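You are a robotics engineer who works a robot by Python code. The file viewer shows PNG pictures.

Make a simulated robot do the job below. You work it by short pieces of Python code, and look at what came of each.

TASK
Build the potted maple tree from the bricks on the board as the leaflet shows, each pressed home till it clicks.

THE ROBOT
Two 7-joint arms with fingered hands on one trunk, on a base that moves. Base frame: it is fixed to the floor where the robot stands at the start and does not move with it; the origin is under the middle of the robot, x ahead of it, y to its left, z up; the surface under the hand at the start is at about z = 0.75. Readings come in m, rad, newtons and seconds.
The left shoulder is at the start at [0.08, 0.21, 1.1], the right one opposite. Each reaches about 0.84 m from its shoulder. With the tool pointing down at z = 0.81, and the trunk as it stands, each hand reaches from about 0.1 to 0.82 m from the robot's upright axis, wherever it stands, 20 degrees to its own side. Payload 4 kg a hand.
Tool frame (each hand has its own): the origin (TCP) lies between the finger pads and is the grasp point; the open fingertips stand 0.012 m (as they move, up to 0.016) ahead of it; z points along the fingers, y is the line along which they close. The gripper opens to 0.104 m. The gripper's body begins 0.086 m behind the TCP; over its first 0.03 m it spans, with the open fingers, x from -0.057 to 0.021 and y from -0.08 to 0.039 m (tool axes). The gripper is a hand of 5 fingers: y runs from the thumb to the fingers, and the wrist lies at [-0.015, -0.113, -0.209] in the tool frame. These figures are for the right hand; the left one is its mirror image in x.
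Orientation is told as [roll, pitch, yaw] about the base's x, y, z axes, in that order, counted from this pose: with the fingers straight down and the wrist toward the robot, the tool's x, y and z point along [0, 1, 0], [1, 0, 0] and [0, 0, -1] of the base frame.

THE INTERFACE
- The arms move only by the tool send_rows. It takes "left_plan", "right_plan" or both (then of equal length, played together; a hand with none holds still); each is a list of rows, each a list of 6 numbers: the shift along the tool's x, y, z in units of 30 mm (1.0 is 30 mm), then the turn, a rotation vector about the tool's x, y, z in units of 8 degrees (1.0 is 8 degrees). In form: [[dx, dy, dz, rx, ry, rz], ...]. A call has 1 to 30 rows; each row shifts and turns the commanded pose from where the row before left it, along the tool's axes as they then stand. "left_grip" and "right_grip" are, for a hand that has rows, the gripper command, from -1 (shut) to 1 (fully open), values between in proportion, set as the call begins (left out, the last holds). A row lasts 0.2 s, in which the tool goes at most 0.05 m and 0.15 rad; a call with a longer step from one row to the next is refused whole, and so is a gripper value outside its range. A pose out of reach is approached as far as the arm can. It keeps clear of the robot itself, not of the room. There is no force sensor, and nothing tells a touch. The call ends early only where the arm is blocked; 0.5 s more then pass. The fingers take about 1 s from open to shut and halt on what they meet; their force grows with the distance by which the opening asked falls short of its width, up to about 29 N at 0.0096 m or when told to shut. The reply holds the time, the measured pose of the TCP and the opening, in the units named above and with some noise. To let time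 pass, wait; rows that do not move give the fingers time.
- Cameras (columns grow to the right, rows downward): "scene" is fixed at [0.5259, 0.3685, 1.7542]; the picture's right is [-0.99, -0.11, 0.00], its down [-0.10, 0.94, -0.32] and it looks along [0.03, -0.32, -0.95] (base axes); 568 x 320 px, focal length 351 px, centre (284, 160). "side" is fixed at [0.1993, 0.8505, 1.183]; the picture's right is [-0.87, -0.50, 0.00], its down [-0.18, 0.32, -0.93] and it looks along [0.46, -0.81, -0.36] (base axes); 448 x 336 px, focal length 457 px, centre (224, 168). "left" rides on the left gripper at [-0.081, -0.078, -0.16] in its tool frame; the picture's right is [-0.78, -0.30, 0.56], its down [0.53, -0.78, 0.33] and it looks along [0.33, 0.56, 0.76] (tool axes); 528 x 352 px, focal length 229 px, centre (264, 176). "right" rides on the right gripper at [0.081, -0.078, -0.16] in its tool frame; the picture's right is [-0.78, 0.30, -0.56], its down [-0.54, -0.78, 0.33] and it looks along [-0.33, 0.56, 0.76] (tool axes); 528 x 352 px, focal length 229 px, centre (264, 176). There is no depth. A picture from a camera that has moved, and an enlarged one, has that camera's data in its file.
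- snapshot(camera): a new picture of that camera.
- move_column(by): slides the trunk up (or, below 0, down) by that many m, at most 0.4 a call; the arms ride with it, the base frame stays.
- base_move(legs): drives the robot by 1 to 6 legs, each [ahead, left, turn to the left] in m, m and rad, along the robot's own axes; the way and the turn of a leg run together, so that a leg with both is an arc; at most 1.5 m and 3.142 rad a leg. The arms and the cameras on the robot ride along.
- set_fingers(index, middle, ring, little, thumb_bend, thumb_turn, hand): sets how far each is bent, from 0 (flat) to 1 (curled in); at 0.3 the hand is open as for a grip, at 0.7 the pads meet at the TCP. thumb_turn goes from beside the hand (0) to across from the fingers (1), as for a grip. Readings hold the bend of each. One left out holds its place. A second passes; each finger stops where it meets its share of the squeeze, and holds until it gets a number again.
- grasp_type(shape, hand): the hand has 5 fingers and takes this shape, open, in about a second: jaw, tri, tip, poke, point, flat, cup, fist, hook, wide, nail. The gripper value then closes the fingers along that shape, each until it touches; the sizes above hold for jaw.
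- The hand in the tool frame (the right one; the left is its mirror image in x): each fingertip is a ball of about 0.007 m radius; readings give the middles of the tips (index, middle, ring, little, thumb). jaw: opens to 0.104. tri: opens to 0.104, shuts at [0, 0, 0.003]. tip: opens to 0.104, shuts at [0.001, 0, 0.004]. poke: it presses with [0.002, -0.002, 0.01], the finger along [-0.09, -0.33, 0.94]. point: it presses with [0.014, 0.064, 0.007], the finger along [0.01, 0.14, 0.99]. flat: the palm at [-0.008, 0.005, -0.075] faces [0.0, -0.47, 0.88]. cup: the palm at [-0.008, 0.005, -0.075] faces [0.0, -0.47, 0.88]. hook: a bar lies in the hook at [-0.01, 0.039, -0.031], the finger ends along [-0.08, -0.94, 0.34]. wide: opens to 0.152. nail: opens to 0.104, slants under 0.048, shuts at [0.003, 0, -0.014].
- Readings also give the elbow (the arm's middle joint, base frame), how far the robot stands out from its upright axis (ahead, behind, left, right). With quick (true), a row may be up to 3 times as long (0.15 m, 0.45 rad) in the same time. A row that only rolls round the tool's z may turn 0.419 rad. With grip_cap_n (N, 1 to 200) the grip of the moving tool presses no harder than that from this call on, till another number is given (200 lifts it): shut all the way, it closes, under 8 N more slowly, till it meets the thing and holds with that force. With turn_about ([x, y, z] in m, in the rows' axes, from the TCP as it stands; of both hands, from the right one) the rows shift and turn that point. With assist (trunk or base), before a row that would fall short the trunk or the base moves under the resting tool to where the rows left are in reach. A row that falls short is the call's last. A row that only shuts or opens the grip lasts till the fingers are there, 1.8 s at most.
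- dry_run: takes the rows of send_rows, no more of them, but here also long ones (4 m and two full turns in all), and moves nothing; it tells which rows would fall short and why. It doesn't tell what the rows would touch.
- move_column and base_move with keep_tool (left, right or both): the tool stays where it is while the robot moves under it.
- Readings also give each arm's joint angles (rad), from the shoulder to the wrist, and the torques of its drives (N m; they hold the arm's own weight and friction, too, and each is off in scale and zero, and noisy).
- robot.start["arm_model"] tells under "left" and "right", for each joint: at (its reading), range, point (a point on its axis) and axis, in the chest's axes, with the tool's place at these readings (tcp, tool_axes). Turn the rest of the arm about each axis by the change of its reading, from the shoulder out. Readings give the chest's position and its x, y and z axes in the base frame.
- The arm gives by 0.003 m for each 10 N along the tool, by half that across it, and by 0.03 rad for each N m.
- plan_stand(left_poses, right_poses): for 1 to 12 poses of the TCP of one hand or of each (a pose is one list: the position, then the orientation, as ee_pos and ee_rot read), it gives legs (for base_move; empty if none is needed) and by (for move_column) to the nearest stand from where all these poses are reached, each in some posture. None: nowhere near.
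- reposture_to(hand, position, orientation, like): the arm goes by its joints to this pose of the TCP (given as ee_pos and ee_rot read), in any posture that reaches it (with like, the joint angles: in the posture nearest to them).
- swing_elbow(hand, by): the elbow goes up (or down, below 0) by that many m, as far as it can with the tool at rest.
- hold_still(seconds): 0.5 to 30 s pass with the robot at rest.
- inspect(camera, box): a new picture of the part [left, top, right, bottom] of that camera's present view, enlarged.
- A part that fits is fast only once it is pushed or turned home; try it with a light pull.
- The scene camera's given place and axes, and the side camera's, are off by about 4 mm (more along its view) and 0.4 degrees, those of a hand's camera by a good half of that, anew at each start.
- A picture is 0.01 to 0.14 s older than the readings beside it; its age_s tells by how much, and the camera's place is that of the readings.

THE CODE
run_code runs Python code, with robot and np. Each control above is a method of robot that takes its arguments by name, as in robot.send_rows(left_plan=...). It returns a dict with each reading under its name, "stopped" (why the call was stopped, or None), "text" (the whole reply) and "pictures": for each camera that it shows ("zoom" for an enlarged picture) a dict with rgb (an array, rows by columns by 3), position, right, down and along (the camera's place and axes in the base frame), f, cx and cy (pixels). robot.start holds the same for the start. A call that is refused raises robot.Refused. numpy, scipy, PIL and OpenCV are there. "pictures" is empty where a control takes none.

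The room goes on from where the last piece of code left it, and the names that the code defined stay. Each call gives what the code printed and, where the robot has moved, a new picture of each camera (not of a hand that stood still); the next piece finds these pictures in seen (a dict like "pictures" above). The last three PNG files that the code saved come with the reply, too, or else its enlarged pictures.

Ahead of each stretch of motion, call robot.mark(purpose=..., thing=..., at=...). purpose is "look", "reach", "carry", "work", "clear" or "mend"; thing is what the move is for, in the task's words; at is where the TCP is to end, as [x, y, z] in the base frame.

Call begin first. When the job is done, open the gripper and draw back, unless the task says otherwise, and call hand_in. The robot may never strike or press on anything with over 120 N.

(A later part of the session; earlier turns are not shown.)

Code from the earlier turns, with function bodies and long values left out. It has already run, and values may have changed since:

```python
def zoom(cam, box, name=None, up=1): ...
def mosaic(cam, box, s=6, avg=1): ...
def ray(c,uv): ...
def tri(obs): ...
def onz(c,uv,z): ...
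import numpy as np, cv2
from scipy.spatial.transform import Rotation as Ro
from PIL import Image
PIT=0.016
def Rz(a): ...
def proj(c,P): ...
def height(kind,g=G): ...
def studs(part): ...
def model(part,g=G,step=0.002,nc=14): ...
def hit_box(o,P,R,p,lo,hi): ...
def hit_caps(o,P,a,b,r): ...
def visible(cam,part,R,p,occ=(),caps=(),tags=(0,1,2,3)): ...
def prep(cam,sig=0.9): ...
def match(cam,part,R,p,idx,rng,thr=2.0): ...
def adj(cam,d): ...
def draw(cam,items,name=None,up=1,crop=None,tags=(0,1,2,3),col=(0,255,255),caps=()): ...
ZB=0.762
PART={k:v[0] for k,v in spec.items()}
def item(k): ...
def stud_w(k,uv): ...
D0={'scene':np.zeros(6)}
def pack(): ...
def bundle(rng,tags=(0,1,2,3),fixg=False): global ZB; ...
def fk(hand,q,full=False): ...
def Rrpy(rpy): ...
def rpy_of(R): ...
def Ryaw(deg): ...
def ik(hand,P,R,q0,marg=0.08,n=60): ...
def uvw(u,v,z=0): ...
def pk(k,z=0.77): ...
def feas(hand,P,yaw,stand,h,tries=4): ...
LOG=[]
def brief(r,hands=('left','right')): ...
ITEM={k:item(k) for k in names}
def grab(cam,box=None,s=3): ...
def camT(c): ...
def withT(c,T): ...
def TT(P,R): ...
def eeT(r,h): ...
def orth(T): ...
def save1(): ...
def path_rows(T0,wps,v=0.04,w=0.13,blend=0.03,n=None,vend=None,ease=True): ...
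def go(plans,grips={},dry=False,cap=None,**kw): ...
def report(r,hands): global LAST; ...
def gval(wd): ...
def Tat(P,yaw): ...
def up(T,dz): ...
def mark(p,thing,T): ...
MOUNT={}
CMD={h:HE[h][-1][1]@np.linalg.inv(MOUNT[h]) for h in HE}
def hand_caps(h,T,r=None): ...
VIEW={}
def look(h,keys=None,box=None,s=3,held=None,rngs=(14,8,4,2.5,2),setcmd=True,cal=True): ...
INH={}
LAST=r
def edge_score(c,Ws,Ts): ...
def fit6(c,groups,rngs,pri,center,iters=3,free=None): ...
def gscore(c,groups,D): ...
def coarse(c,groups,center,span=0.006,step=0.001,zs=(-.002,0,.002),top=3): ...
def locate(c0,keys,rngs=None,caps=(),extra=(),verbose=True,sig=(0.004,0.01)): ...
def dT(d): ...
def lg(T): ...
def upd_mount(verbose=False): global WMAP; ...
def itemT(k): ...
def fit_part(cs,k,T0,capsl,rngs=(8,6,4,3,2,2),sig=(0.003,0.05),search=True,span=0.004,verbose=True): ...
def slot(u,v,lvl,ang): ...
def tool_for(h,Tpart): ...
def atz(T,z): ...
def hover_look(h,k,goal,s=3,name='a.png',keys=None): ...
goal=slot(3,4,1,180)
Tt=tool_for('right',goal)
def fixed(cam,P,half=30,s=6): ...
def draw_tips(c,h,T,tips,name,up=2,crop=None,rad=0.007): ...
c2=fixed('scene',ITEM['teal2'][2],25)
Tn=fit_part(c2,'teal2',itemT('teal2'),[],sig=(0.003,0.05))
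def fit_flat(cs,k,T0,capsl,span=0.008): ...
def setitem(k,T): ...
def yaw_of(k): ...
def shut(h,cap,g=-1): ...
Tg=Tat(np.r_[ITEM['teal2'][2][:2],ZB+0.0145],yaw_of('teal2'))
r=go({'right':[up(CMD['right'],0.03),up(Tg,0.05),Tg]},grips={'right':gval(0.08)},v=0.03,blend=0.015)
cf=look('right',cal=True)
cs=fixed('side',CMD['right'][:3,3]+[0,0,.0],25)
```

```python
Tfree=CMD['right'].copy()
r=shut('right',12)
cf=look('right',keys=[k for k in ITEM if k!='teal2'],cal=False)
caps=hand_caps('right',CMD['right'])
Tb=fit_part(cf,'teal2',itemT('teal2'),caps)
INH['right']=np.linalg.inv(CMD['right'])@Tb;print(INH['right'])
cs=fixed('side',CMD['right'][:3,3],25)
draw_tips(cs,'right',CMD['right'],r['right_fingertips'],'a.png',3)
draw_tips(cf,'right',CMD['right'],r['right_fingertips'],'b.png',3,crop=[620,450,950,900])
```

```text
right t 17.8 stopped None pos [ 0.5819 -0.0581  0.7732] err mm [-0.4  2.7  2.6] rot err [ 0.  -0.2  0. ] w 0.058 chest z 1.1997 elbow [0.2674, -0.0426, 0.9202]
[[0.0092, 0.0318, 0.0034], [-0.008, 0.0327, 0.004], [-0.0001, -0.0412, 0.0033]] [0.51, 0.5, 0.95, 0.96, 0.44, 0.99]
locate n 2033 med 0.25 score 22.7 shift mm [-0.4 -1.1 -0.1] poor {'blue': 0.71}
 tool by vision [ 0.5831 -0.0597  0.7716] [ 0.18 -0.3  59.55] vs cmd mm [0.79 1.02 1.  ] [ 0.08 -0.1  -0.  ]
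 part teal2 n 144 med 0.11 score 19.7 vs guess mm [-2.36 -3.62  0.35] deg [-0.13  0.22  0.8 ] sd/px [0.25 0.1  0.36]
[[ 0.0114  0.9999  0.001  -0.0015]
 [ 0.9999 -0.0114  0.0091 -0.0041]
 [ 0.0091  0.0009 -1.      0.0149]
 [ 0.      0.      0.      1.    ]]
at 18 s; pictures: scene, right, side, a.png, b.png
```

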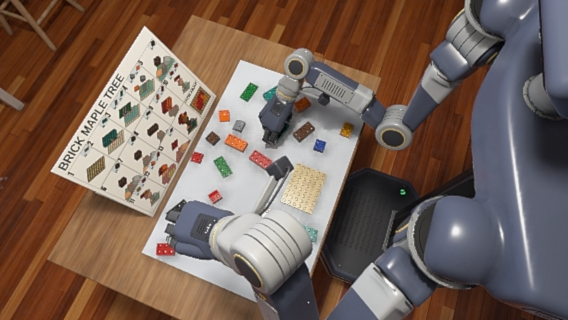

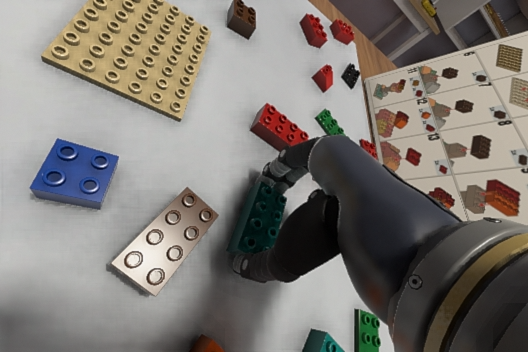

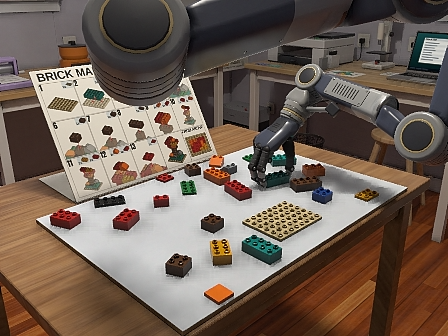

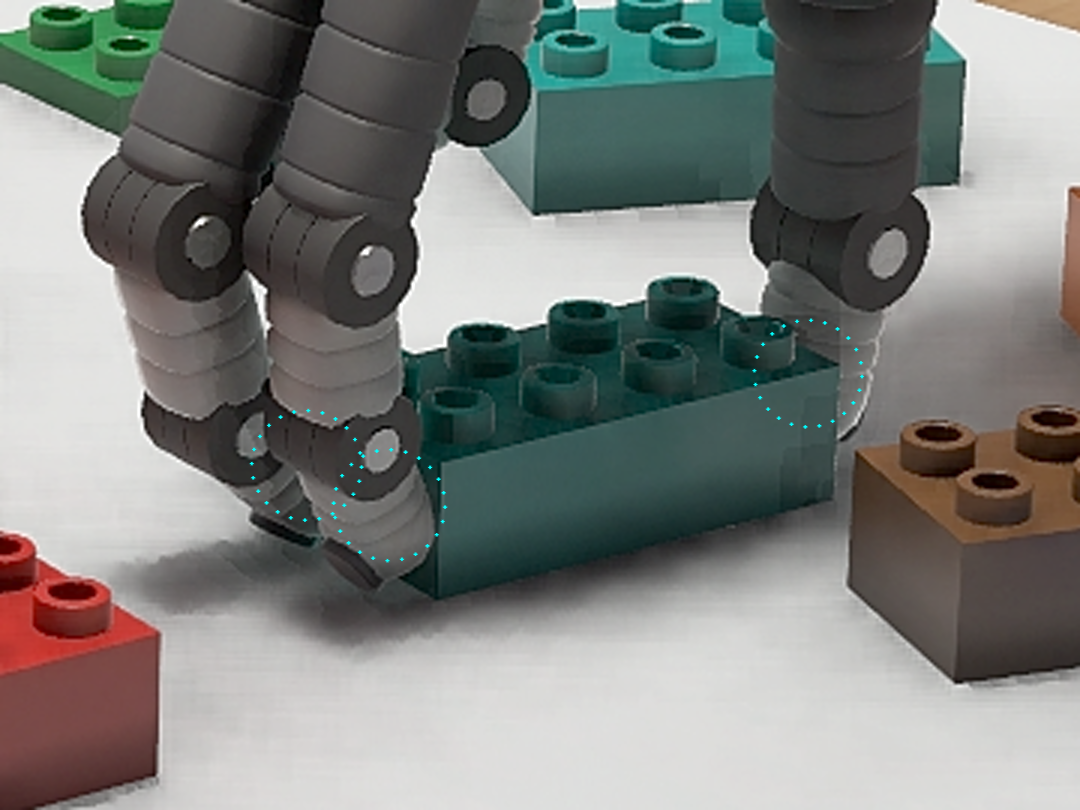

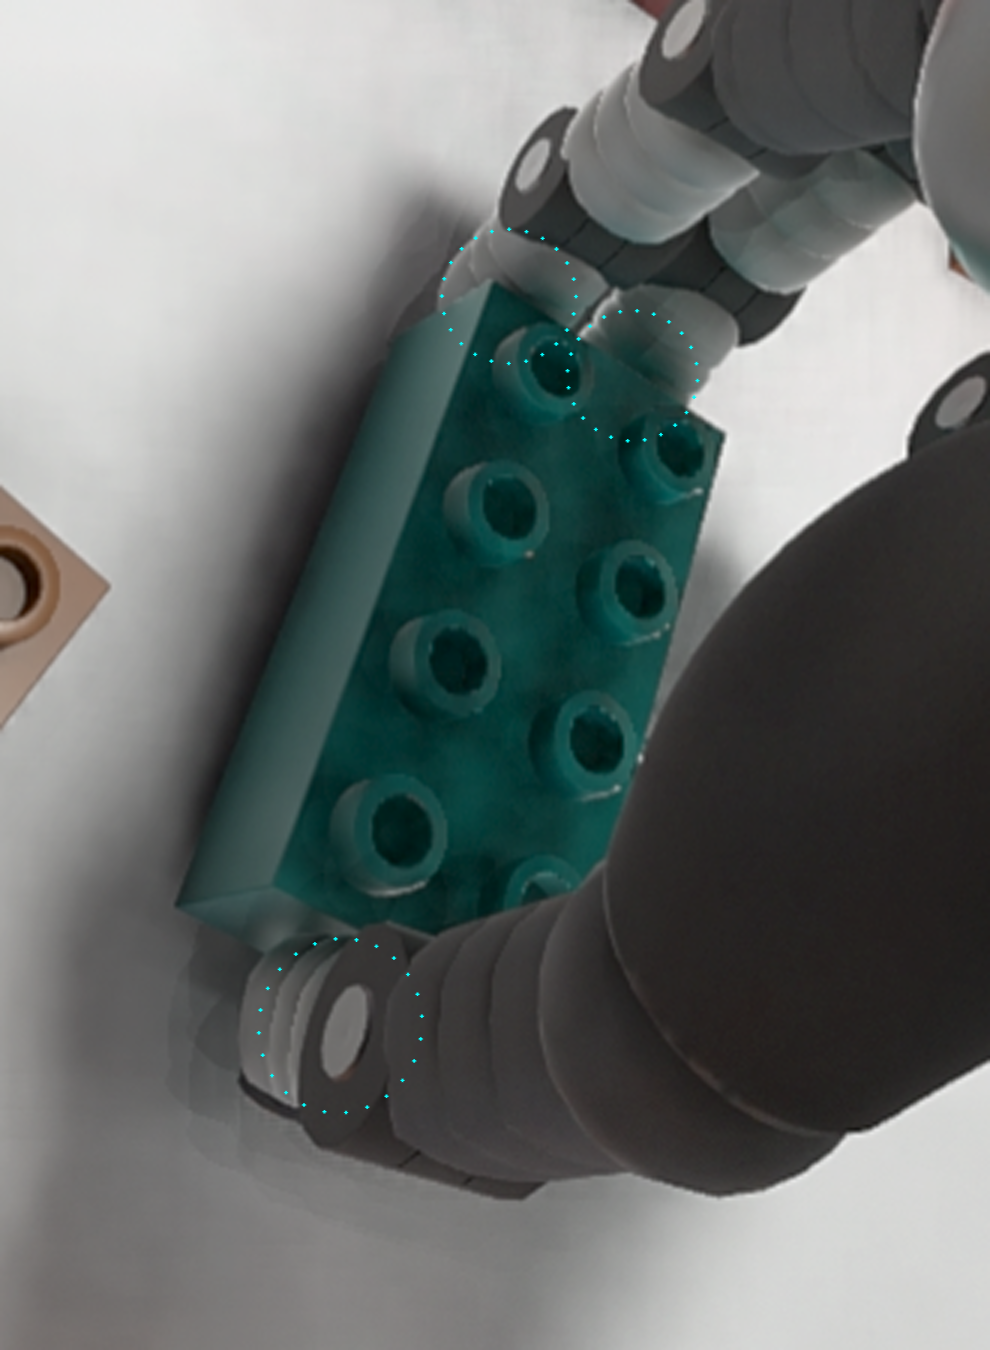

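```python
CMD['right']=Tfree.copy();del ITEM['teal2']
Tt=tool_for('right',goal)
mark('carry','teal 2x4 brick',Tt)
r=go({'right':[up(CMD['right'],0.024)]},v=0.008,ease=False)
if r['right_gripper_width']>0.054:
    r=go({'right':[up(CMD['right'],0.022),up(Tt,0.04),up(Tt,0.011)]},v=0.03,blend=0.015)
    Tb=hover_look('right','teal2',goal)
    print(INH['right'],r['right_fingertips'])
z=zoom('side',[245,170,320,226],'b.png',2)
```

```text
right t 18.9 stopped None pos [ 0.5817 -0.0584  0.7954] err mm [-0.6  2.4  0.8] rot err [-0.1 -0.   0. ] w 0.049 chest z 1.1996 elbow [0.2735, -0.0371, 0.9251]
at 19 s; pictures: scene, right, side, b.png
```

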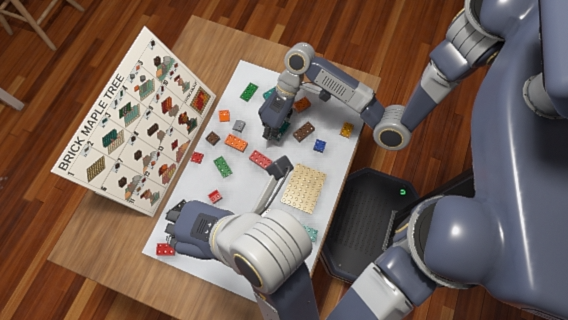

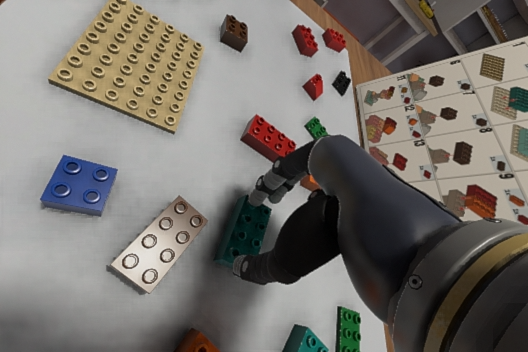

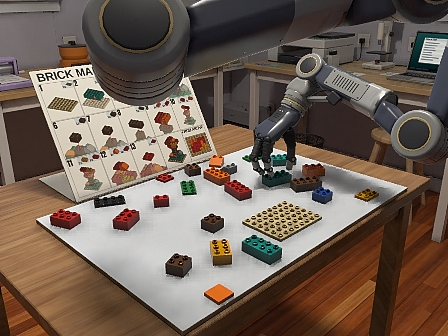

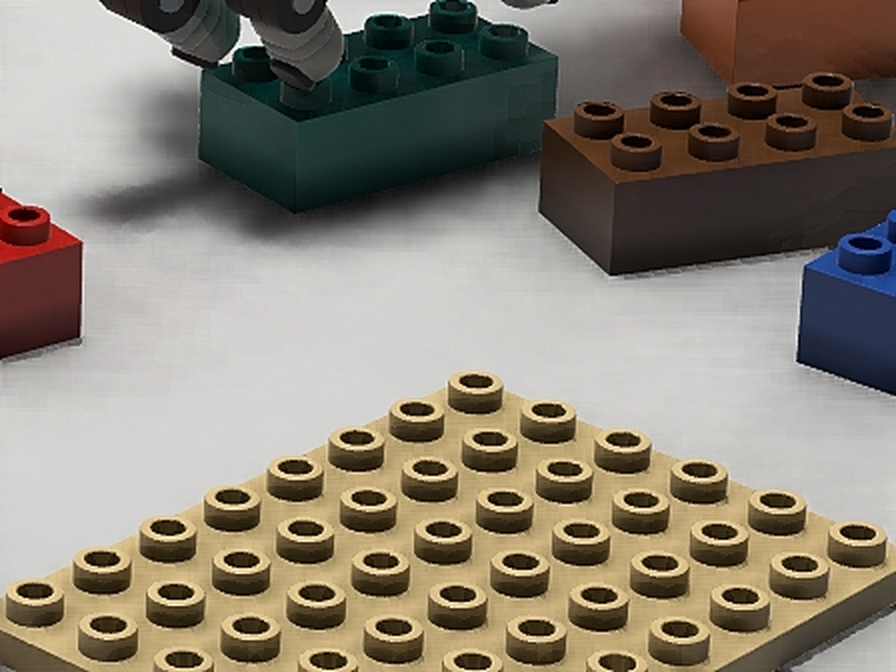

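```python
print(r['text'])
for q in LOG[-5:]:print(q['clock'],q['right_joint torques'],q['right_bend'],q['right_gripper_width'])
ITEM['teal2']=(PART['teal2'],Tb[:3,:3],Tb[:3,3])
cf=look('right',keys=[k for k in ITEM if k!='teal2'],cal=True)
cs=fixed('side',CMD['right'][:3,3]-[0,0,.01],28)
T0=TT(np.r_[Tb[:2,3],ZB],Rz(np.radians(yaw_of('teal2'))))
setitem('teal2',fit_flat([cf,cs],'teal2',T0,[hand_caps('right',CMD['right'])]*2))
draw_tips(cs,'right',CMD['right'],r['right_fingertips'],'a.png',3)
draw_tips(cf,'right',CMD['right'],r['right_fingertips'],'b.png',3,crop=[620,450,950,900])
```

```text
clock: 18.9
left_ee_pos: [0.6428, 0.292, 1.1615]
left_ee_rot: [-0.002, 0.003, -0.246]
left_gripper_width: 0.1036
left_shape: jaw
left_bend: [0.3, 0.3, 0.3, 0.3, 0.3, 0.97]
left_fingertips: [[-0.0066, 0.0579, 0.0034], [0.011, 0.0599, 0.0045], [0.0282, 0.06, -0.0003], [0.0427, 0.0572, -0.0187], [0.0, -0.0583, 0.0017]]
left_joint angles: [1.07, 1.403, -0.62, 1.948, 1.255, -2.012, 0.545]
left_joint torques: [0.54, 10.46, 1.62, -1.35, -0.49, 0.82, 0.04]
left_elbow: [0.4791, 0.511, 1.1325]
right_ee_pos: [0.5817, -0.0584, 0.7954]
right_ee_rot: [0.003, -0.002, 1.04]
right_gripper_width: 0.049
right_shape: tri
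right_bend: [0.63, 0.54, 0.95, 0.96, 0.45, 0.99]
right_fingertips: [[0.009, 0.0161, 0.0039], [-0.0082, 0.0277, 0.0043], [-0.0251, -0.0079, -0.0549], [-0.0363, -0.0076, -0.061], [0.0003, -0.0424, 0.0033]]
right_joint angles: [-0.866, 0.447, 1.011, 1.548, 0.265, -1.677, -1.361]
right_joint torques: [-0.15, 11.19, -1.43, 4.17, 0.72, 0.04, -0.04]
right_elbow: [0.2735, -0.0371, 0.9251]
right joints allow a turn about the tool's z of: [4.189, -2.618]
trunk travel left (down, up): [-0.574, 0.266]
robot x, y, heading: [0.1605, 0.1047, -0.248]
stands out: [0.514, 0.27, 0.55, 0.3]
chest position: [0.1631, 0.1015, 1.1996]
chest axes: [[0.9696, -0.2446, -0.0022], [0.2446, 0.9696, -0.0012], [0.0024, 0.0006, 1.0]]
10.9 [0.3, 7.66, -0.11, 3.46, -0.2, -0.27, -0.09] [0.49, 0.49, 0.95, 0.96, 0.48, 1.0] 0.0551
13.6 [-0.33, 8.82, -0.44, 5.31, 0.78, 0.33, 0.02] [0.71, 0.71, 0.95, 0.96, 0.62, 1.0] 0.0055
16.3 [-0.17, 9.76, -0.91, 4.13, 0.65, 0.13, -0.02] [0.39, 0.39, 0.95, 0.96, 0.38, 0.99] 0.0818
17.8 [0.45, 8.07, -0.4, 4.22, 0.1, -0.13, -0.04] [0.51, 0.5, 0.95, 0.96, 0.44, 0.99] 0.058
18.9 [-0.15, 11.19, -1.43, 4.17, 0.72, 0.04, -0.04] [0.63, 0.54, 0.95, 0.96, 0.45, 0.99] 0.049
locate n 2397 med 0.24 score 22.5 shift mm [-1.6 -1.1 -0.3] poor {'blue': 0.75}
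 tool by vision [ 0.5826 -0.0598  0.7946] [ 0.24 -0.13 59.56] vs cmd mm [0.3  0.95 0.05] [-0.04  0.04  0.  ]
 flat teal2 n 320 med 0.17 score 18.2 moved mm [-2.61 -5.66  0.  ] deg 0.87
at 21 s; pictures: a.png, b.png
```

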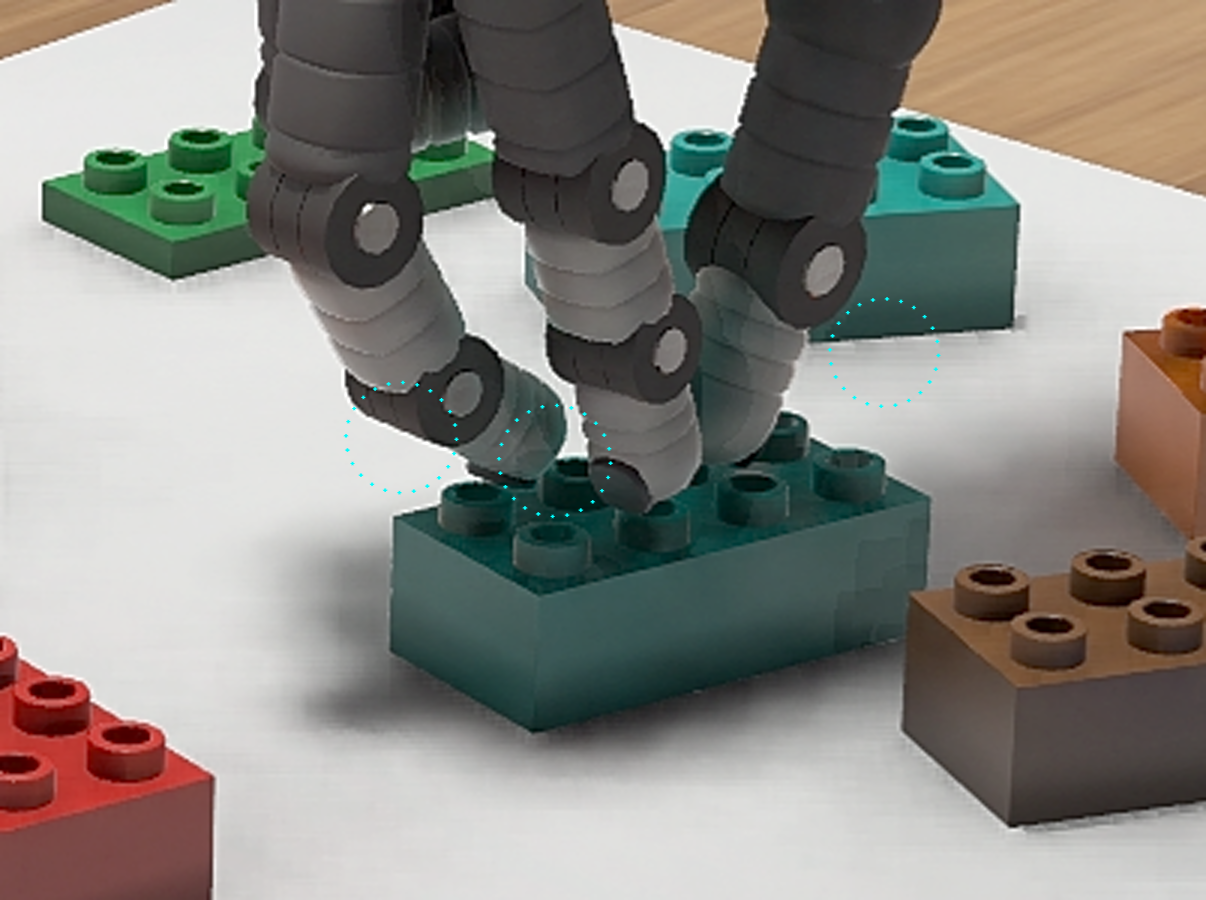

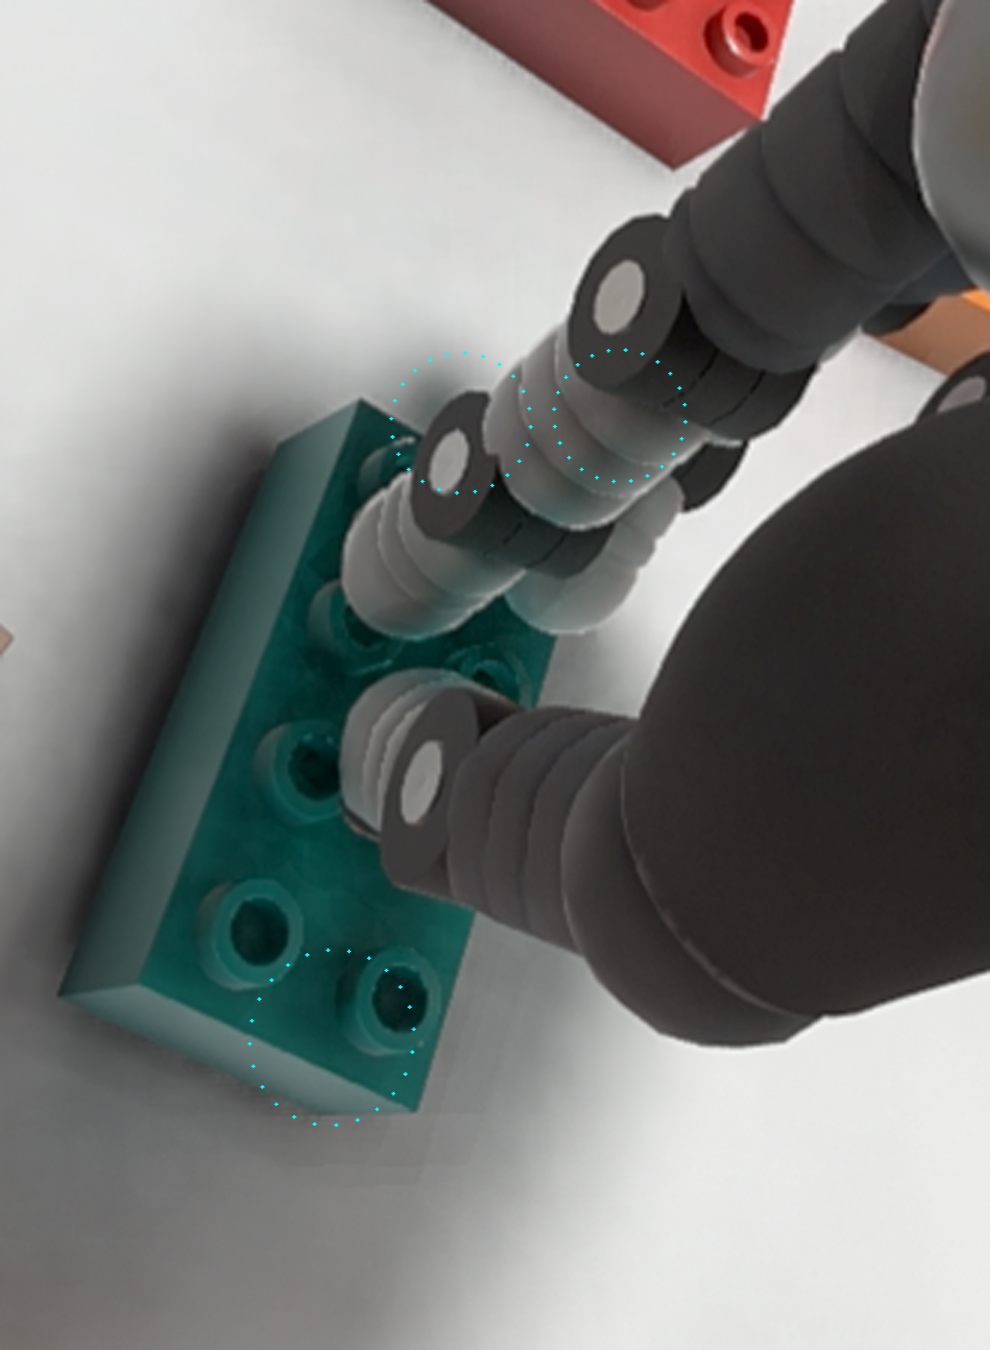

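```python
ims=[]
for q in (LOG[-5],LOG[-3],LOG[-2],LOG[-1]):
    print(q['clock'],{k:v['age_s'] for k,v in q['pictures'].items()})
    a=cv2.resize(q['pictures']['side']['rgb'][140:200,240:310],None,fx=6,fy=6,interpolation=cv2.INTER_CUBIC)
    b=cv2.resize(q['pictures']['right']['rgb'][160:300,200:305],None,fx=4,fy=4,interpolation=cv2.INTER_CUBIC)
    ims.append(np.vstack([a,b]))
im=np.hstack(ims);Image.fromarray((255*(im/255.)**0.7).astype(np.uint8)).save('a.png')
```

```text
10.9 {}
Traceback (most recent call last):
  File "code25", line 5, in <module>
    a=cv2.resize(q['pictures']['side']['rgb'][140:200,240:310],None,fx=6,fy=6,interpolation=cv2.INTER_CUBIC)
                 ~~~~~~~~~~~~~^^^^^^^^
KeyError: 'side'
at 21 s; pictures: none, as the robot has not moved
```

```python
Tg=Tat(np.r_[ITEM['teal2'][2][:2],ZB+0.0150],yaw_of('teal2'))
mark('mend','teal 2x4 brick',Tg)
r=robot.send_rows(right_plan=[[0]*6],right_grip=gval(0.078));LOG.append(r)
r=go({'right':[up(Tg,0.015),Tg]},v=0.015,blend=0.005)
cf=look('right',cal=True)
print(r['right_joint torques'],r['right_fingertips'])
Tfree=CMD['right'].copy()
r=shut('right',4);print(r['right_joint torques'])
def held_check(h,k,T0,side=True,names=('a.png','b.png')):
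    cf=look(h,keys=[j for j in ITEM if j!=k],cal=False,setcmd=False)
    Tt=camT(cf)@np.linalg.inv(MOUNT[h]);caps=hand_caps(h,Tt)
    cs=fixed('side',Tt[:3,3],25)
    Tb=fit_part([cf,cs] if side else [cf],k,T0,[caps]*(2 if side else 1))
    INH[h]=np.linalg.inv(Tt)@Tb;print(' in hand mm',(INH[h][:3,3]*1000).round(2),' part z-ZB',round((Tb[2,3]-ZB)*1000,2),'tilt',np.degrees(Tb[:2,2]).round(2))
    draw_tips(cs,h,Tt,LAST[h+'_fingertips'],names[0],3)
    draw_tips(cf,h,Tt,LAST[h+'_fingertips'],names[1],3,crop=[620,450,950,900] if h=='right' else [70,450,400,900])
    return Tb
Tb=held_check('right','teal2',itemT('teal2'))
```

```text
right t 23.1 stopped None pos [ 0.5794 -0.0679  0.771 ] err mm [-0.4  1.7 -0.3] rot err [-0.3 -0.3 -0.2] w 0.0808 chest z 1.1997 elbow [0.2684, -0.0431, 0.9206]
locate n 2198 med 0.24 score 22.5 shift mm [0.5 0.1 0.5] poor {}
 tool by vision [ 0.5805 -0.0696  0.7708] [-0.37  0.09 60.88] vs cmd mm [ 0.71  0.01 -0.5 ] [-0.26 -0.28 -0.2 ]
[-0.91, 9.42, -1.28, 4.53, 0.77, 0.05, 0.01] [[0.0088, 0.0459, 0.0038], [-0.0084, 0.046, 0.004], [-0.0251, -0.0079, -0.0549], [-0.0359, -0.008, -0.0605], [0.0001, -0.0474, 0.0029]]
right t 24.6 stopped None pos [ 0.5793 -0.0681  0.7722] err mm [-1.2  1.5  1.4] rot err [ 0.1 -0.3  0. ] w 0.0565 chest z 1.1998 elbow [0.2703, -0.0401, 0.9216]
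[[0.0089, 0.0326, 0.0046], [-0.008, 0.0324, 0.0048], [-0.0001, -0.0398, 0.0034]] [0.5, 0.51, 0.95, 0.96, 0.45, 0.99]
[0.53, 8.14, -0.27, 3.61, -0.07, -0.21, -0.06]
locate n 2028 med 0.24 score 22.7 shift mm [-0.5 -0.9  0.2] poor {}
 tool by vision [ 0.5811 -0.0686  0.7721] [-0.45 -0.06 60.89] vs cmd mm [0.63 1.05 1.35] [ 0.09 -0.14  0.02]
 part teal2 n 306 med 0.18 score 20.4 vs guess mm [-0.82 -1.44  0.03] deg [-0.18  0.06 -0.41] sd/px [0.05 0.05 0.05]
 in hand mm [ 0.79 -3.25 15.82]  part z-ZB 0.03 tilt [0.06 0.18]
at 25 s; pictures: scene, right, side, a.png, b.png
```

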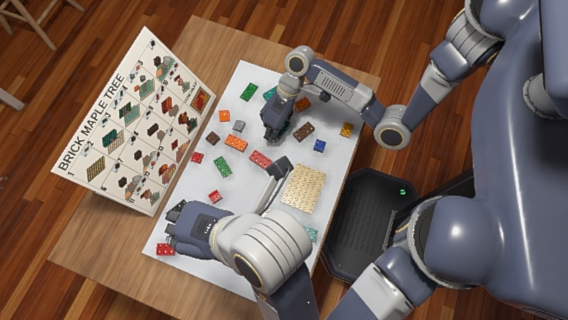

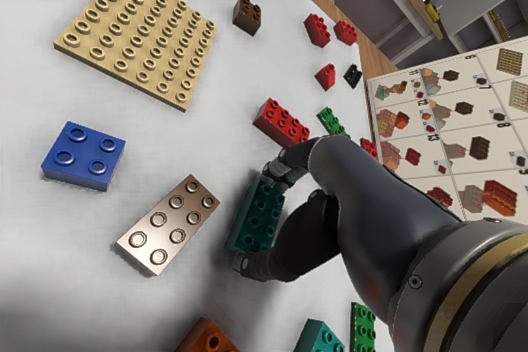

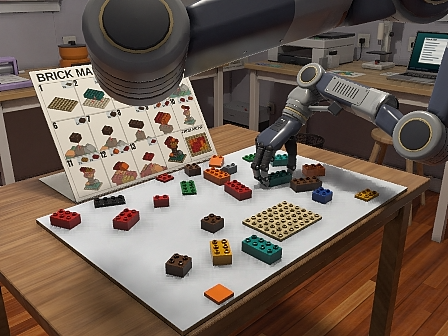

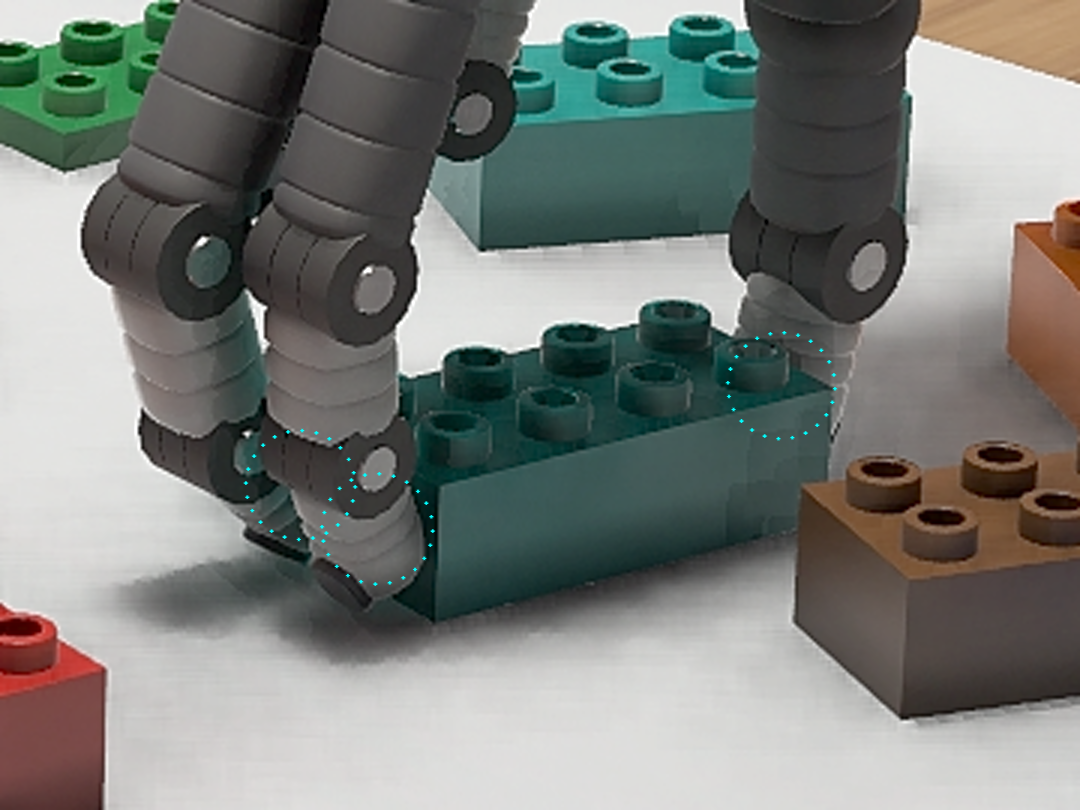

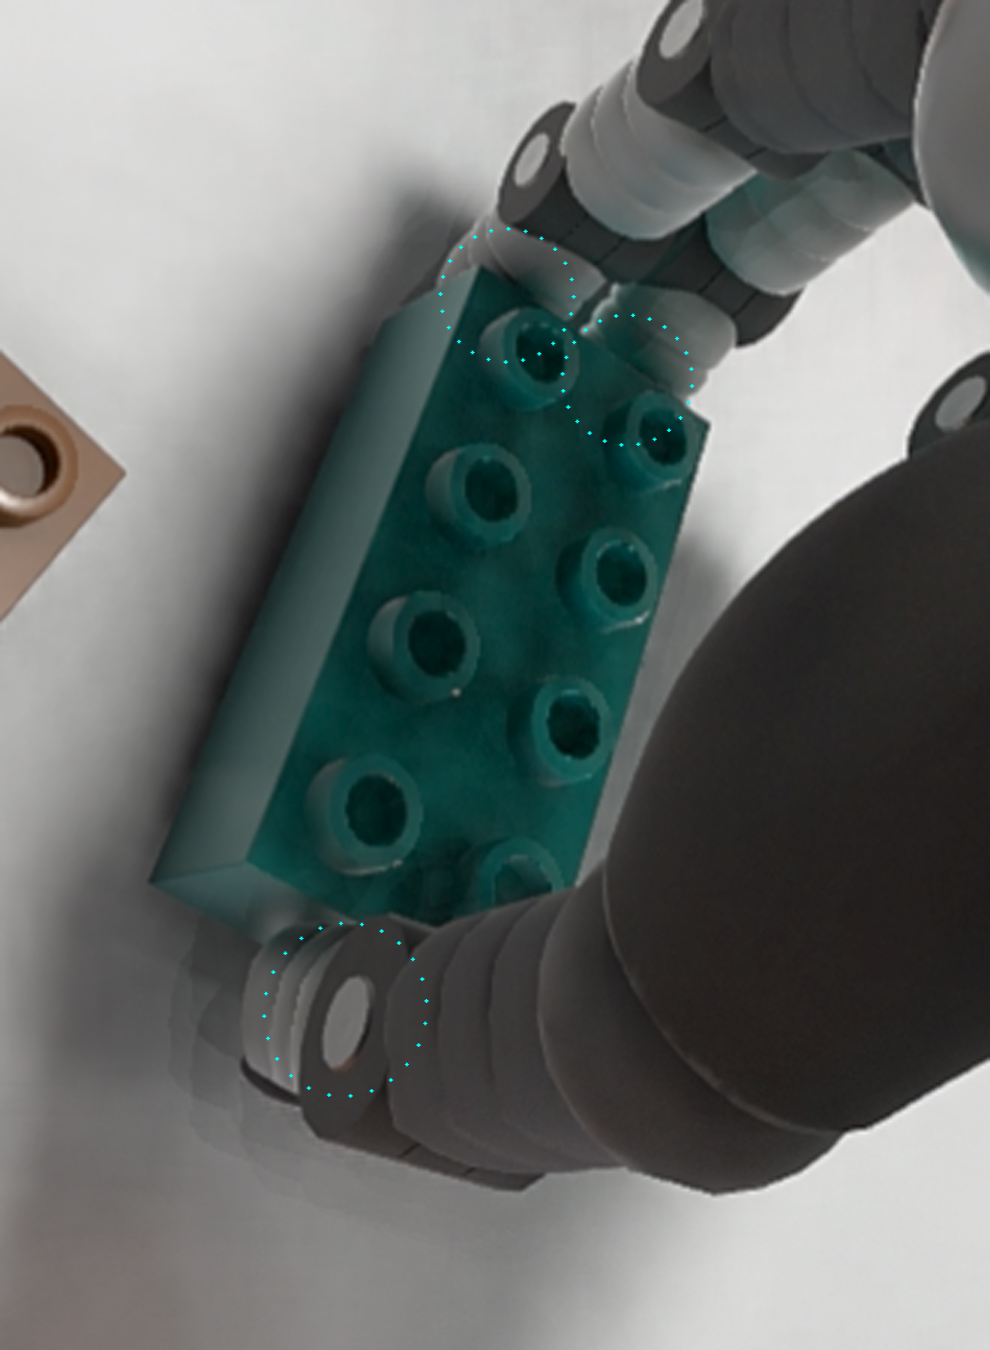

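```python
def wrench(h,ra,rb):
    q=np.array(rb[h+'_joint angles']);p,R,pts,axs=fk(h,q,True)
    J=np.cross(axs,p-pts);dt=np.array(rb[h+'_joint torques'])-np.array(ra[h+'_joint torques'])
    w=1/np.array([.5,.5,.4,.4,.15,.1,.05])
    F=np.linalg.lstsq(J*w[:,None],-dt*w,rcond=None)[0]
    return R.T@F,(J@F+dt).round(2)
for i,q in enumerate(LOG):
    print(i,q['clock'],q['right_gripper_width'],q['right_joint torques'],q['right_joint angles'])
for a,b in ((4,5),(7,8),(11,12)):print(a,b,'force on hand, tool axes',wrench('right',LOG[a],LOG[b]))
c=grab('right',[215,235,303,293],6);Image.fromarray((255*(c['rgb']/255.)**0.55).astype(np.uint8)).resize((1320,870),Image.LANCZOS).save('a.png')
c=fixed('scene',ITEM['teal2'][2],20);Image.fromarray((255*(c['rgb']/255.)**0.7).astype(np.uint8)).resize((1152,864),Image.LANCZOS).save('b.png')
c=grab('left',[470,100,528,200],6);Image.fromarray((255*(c['rgb']/255.)**0.7).astype(np.uint8)).save('c.png')
```

```text
0 1.8 0.1034 [0.04, 14.03, -2.52, 0.7, 0.24, 0.63, -0.07] [-0.777, 1.025, 0.625, 1.983, -0.744, -2.014, -0.401]
1 3.8 0.1034 [-0.13, 13.21, -2.33, 1.44, 0.23, 0.69, -0.02] [-0.777, 1.026, 0.625, 1.983, -0.744, -2.014, -0.401]
2 4.7 0.1021 [-0.15, 13.53, -2.35, 0.96, 0.3, 0.75, -0.05] [-0.777, 1.026, 0.623, 1.984, -0.745, -2.016, -0.401]
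3 8.3 0.0819 [-0.72, 10.63, -1.11, 4.28, 0.8, 0.03, -0.02] [-0.852, 0.503, 0.998, 1.585, 0.218, -1.74, -1.337]
4 9.4 0.0819 [-0.75, 10.08, -1.01, 4.73, 0.83, 0.14, -0.08] [-0.874, 0.433, 1.012, 1.489, 0.274, -1.602, -1.375]
5 10.9 0.0551 [0.3, 7.66, -0.11, 3.46, -0.2, -0.27, -0.09] [-0.878, 0.431, 1.012, 1.496, 0.278, -1.602, -1.375]
6 13.6 0.0055 [-0.33, 8.82, -0.44, 5.31, 0.78, 0.33, 0.02] [-1.374, 0.319, 0.927, 1.627, 0.318, -1.503, -1.079]
7 16.3 0.0818 [-0.17, 9.76, -0.91, 4.13, 0.65, 0.13, -0.02] [-0.878, 0.421, 1.033, 1.492, 0.284, -1.611, -1.395]
8 17.8 0.058 [0.45, 8.07, -0.4, 4.22, 0.1, -0.13, -0.04] [-0.878, 0.422, 1.033, 1.492, 0.284, -1.611, -1.393]
9 18.9 0.049 [-0.15, 11.19, -1.43, 4.17, 0.72, 0.04, -0.04] [-0.866, 0.447, 1.011, 1.548, 0.265, -1.677, -1.361]
10 21.8 0.0806 [-0.47, 10.97, -1.01, 4.16, 0.76, 0.1, -0.1] [-0.866, 0.449, 1.011, 1.548, 0.265, -1.677, -1.361]
11 23.1 0.0808 [-0.91, 9.42, -1.28, 4.53, 0.77, 0.05, 0.01] [-0.862, 0.428, 1.047, 1.494, 0.274, -1.634, -1.443]
12 24.6 0.0565 [0.53, 8.14, -0.27, 3.61, -0.07, -0.21, -0.06] [-0.862, 0.429, 1.047, 1.496, 0.276, -1.635, -1.442]
4 5 force on hand, tool axes (array([-0.9536,  3.0334, -3.8398]), array([ 0.36,  0.3 ,  0.04, -0.22, -0.02,  0.  ,  0.03]))
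7 8 force on hand, tool axes (array([-0.5954,  2.7594, -0.4786]), array([-0.08, -0.33, -0.07,  0.13,  0.04,  0.01, -0.  ]))
11 12 force on hand, tool axes (array([-0.4385,  2.9286, -2.2735]), array([ 0.61,  0.72,  0.24, -0.46,  0.01, -0.05, -0.03]))
at 25 s; pictures: a.png, b.png, c.png
```

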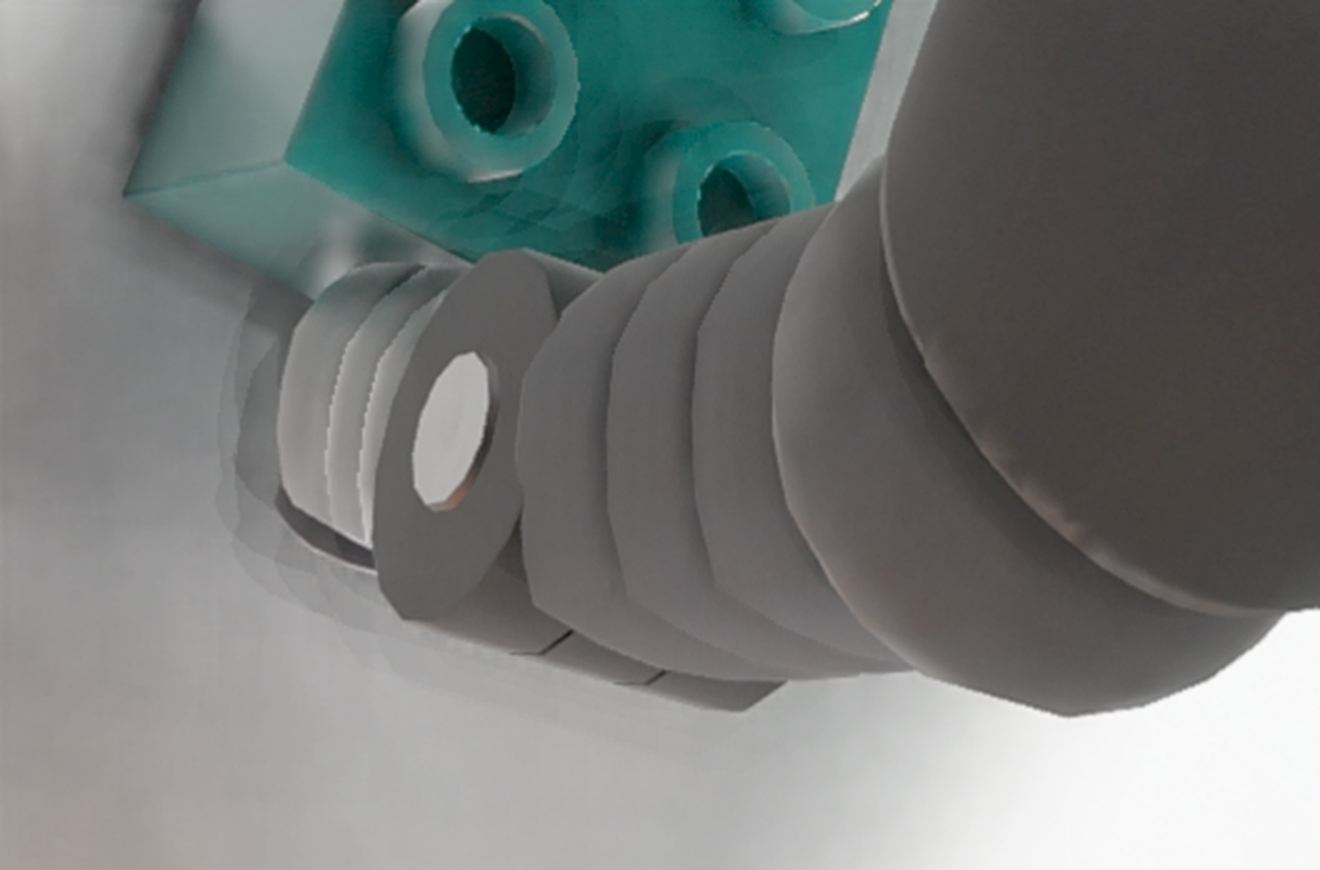

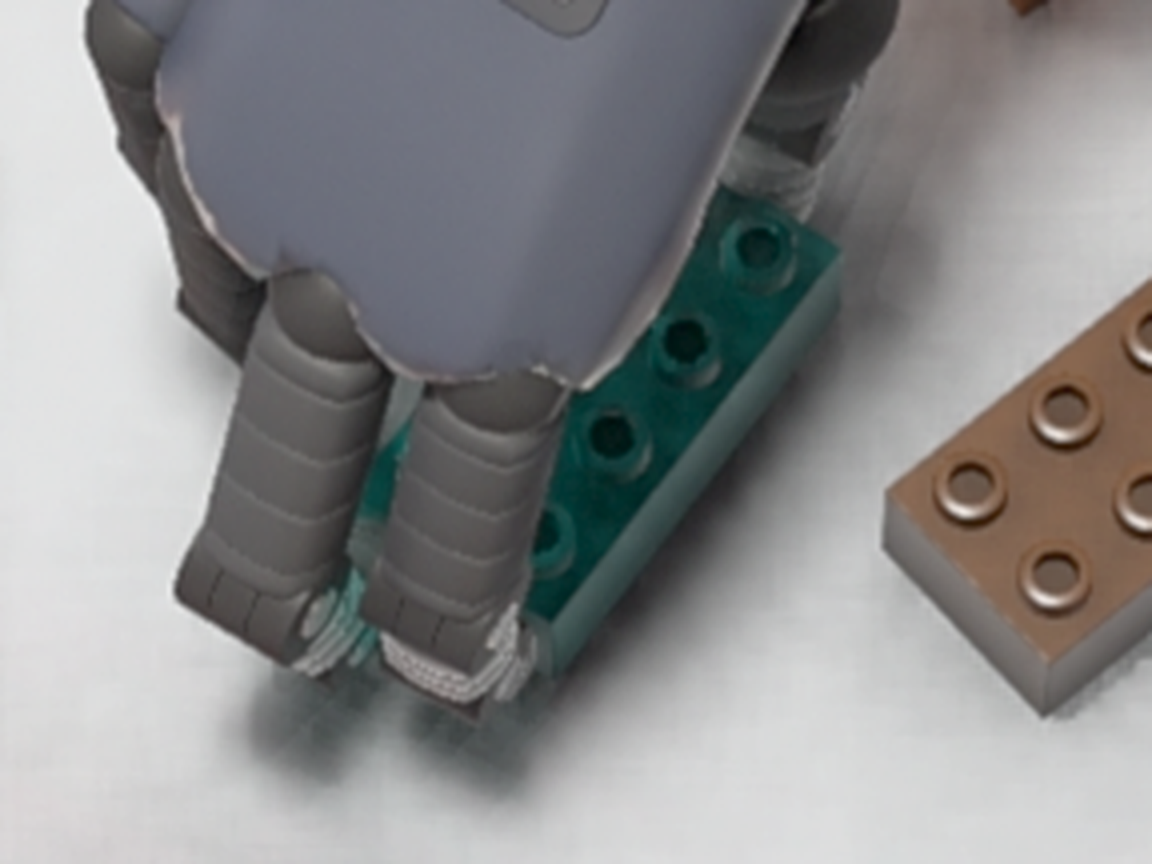

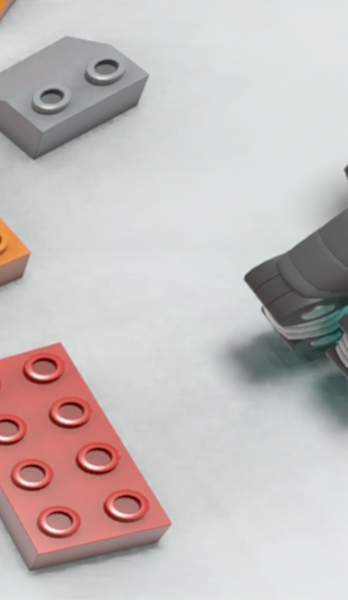

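```python
CMD['right']=Tfree.copy()
mark('carry','teal 2x4 brick',Tt)
r=go({'right':[up(CMD['right'],0.005)]},v=0.0025,ease=False)
print(np.array(r['right_fingertips'])[[0,1,4]].tolist(),r['right_bend'],r['right_joint torques'])
Tb=held_check('right','teal2',up(Tb,0.002))
```

```text
right t 25.6 stopped None pos [ 0.578  -0.0689  0.7755] err mm [-2.5  0.7 -0.3] rot err [-0.1  0.3 -0.1] w 0.0542 chest z 1.1997 elbow [0.2709, -0.0406, 0.9215]
[[0.0094, 0.0257, 0.0042], [-0.0081, 0.0299, 0.0039], [0.0002, -0.0454, 0.0023]] [0.56, 0.53, 0.95, 0.96, 0.44, 0.99] [-0.03, 9.29, -1.31, 4.08, 0.64, 0.0, -0.09]
locate n 2074 med 0.24 score 22.8 shift mm [-0.8 -0.3 -0.8] poor {}
 tool by vision [ 0.5803 -0.07    0.7755] [-0.    0.19 60.81] vs cmd mm [-0.16 -0.4  -0.27] [ 0.09  0.37 -0.07]
 part teal2 n 243 med 0.28 score 13.6 vs guess mm [ 1.59  3.21 -2.14] deg [0.54 0.07 4.37] sd/px [0.07 0.08 0.08]
 in hand mm [ 0.86  2.06 19.34]  part z-ZB -0.11 tilt [ 0.14 -0.36]
at 26 s; pictures: scene, right, side, a.png, b.png
```

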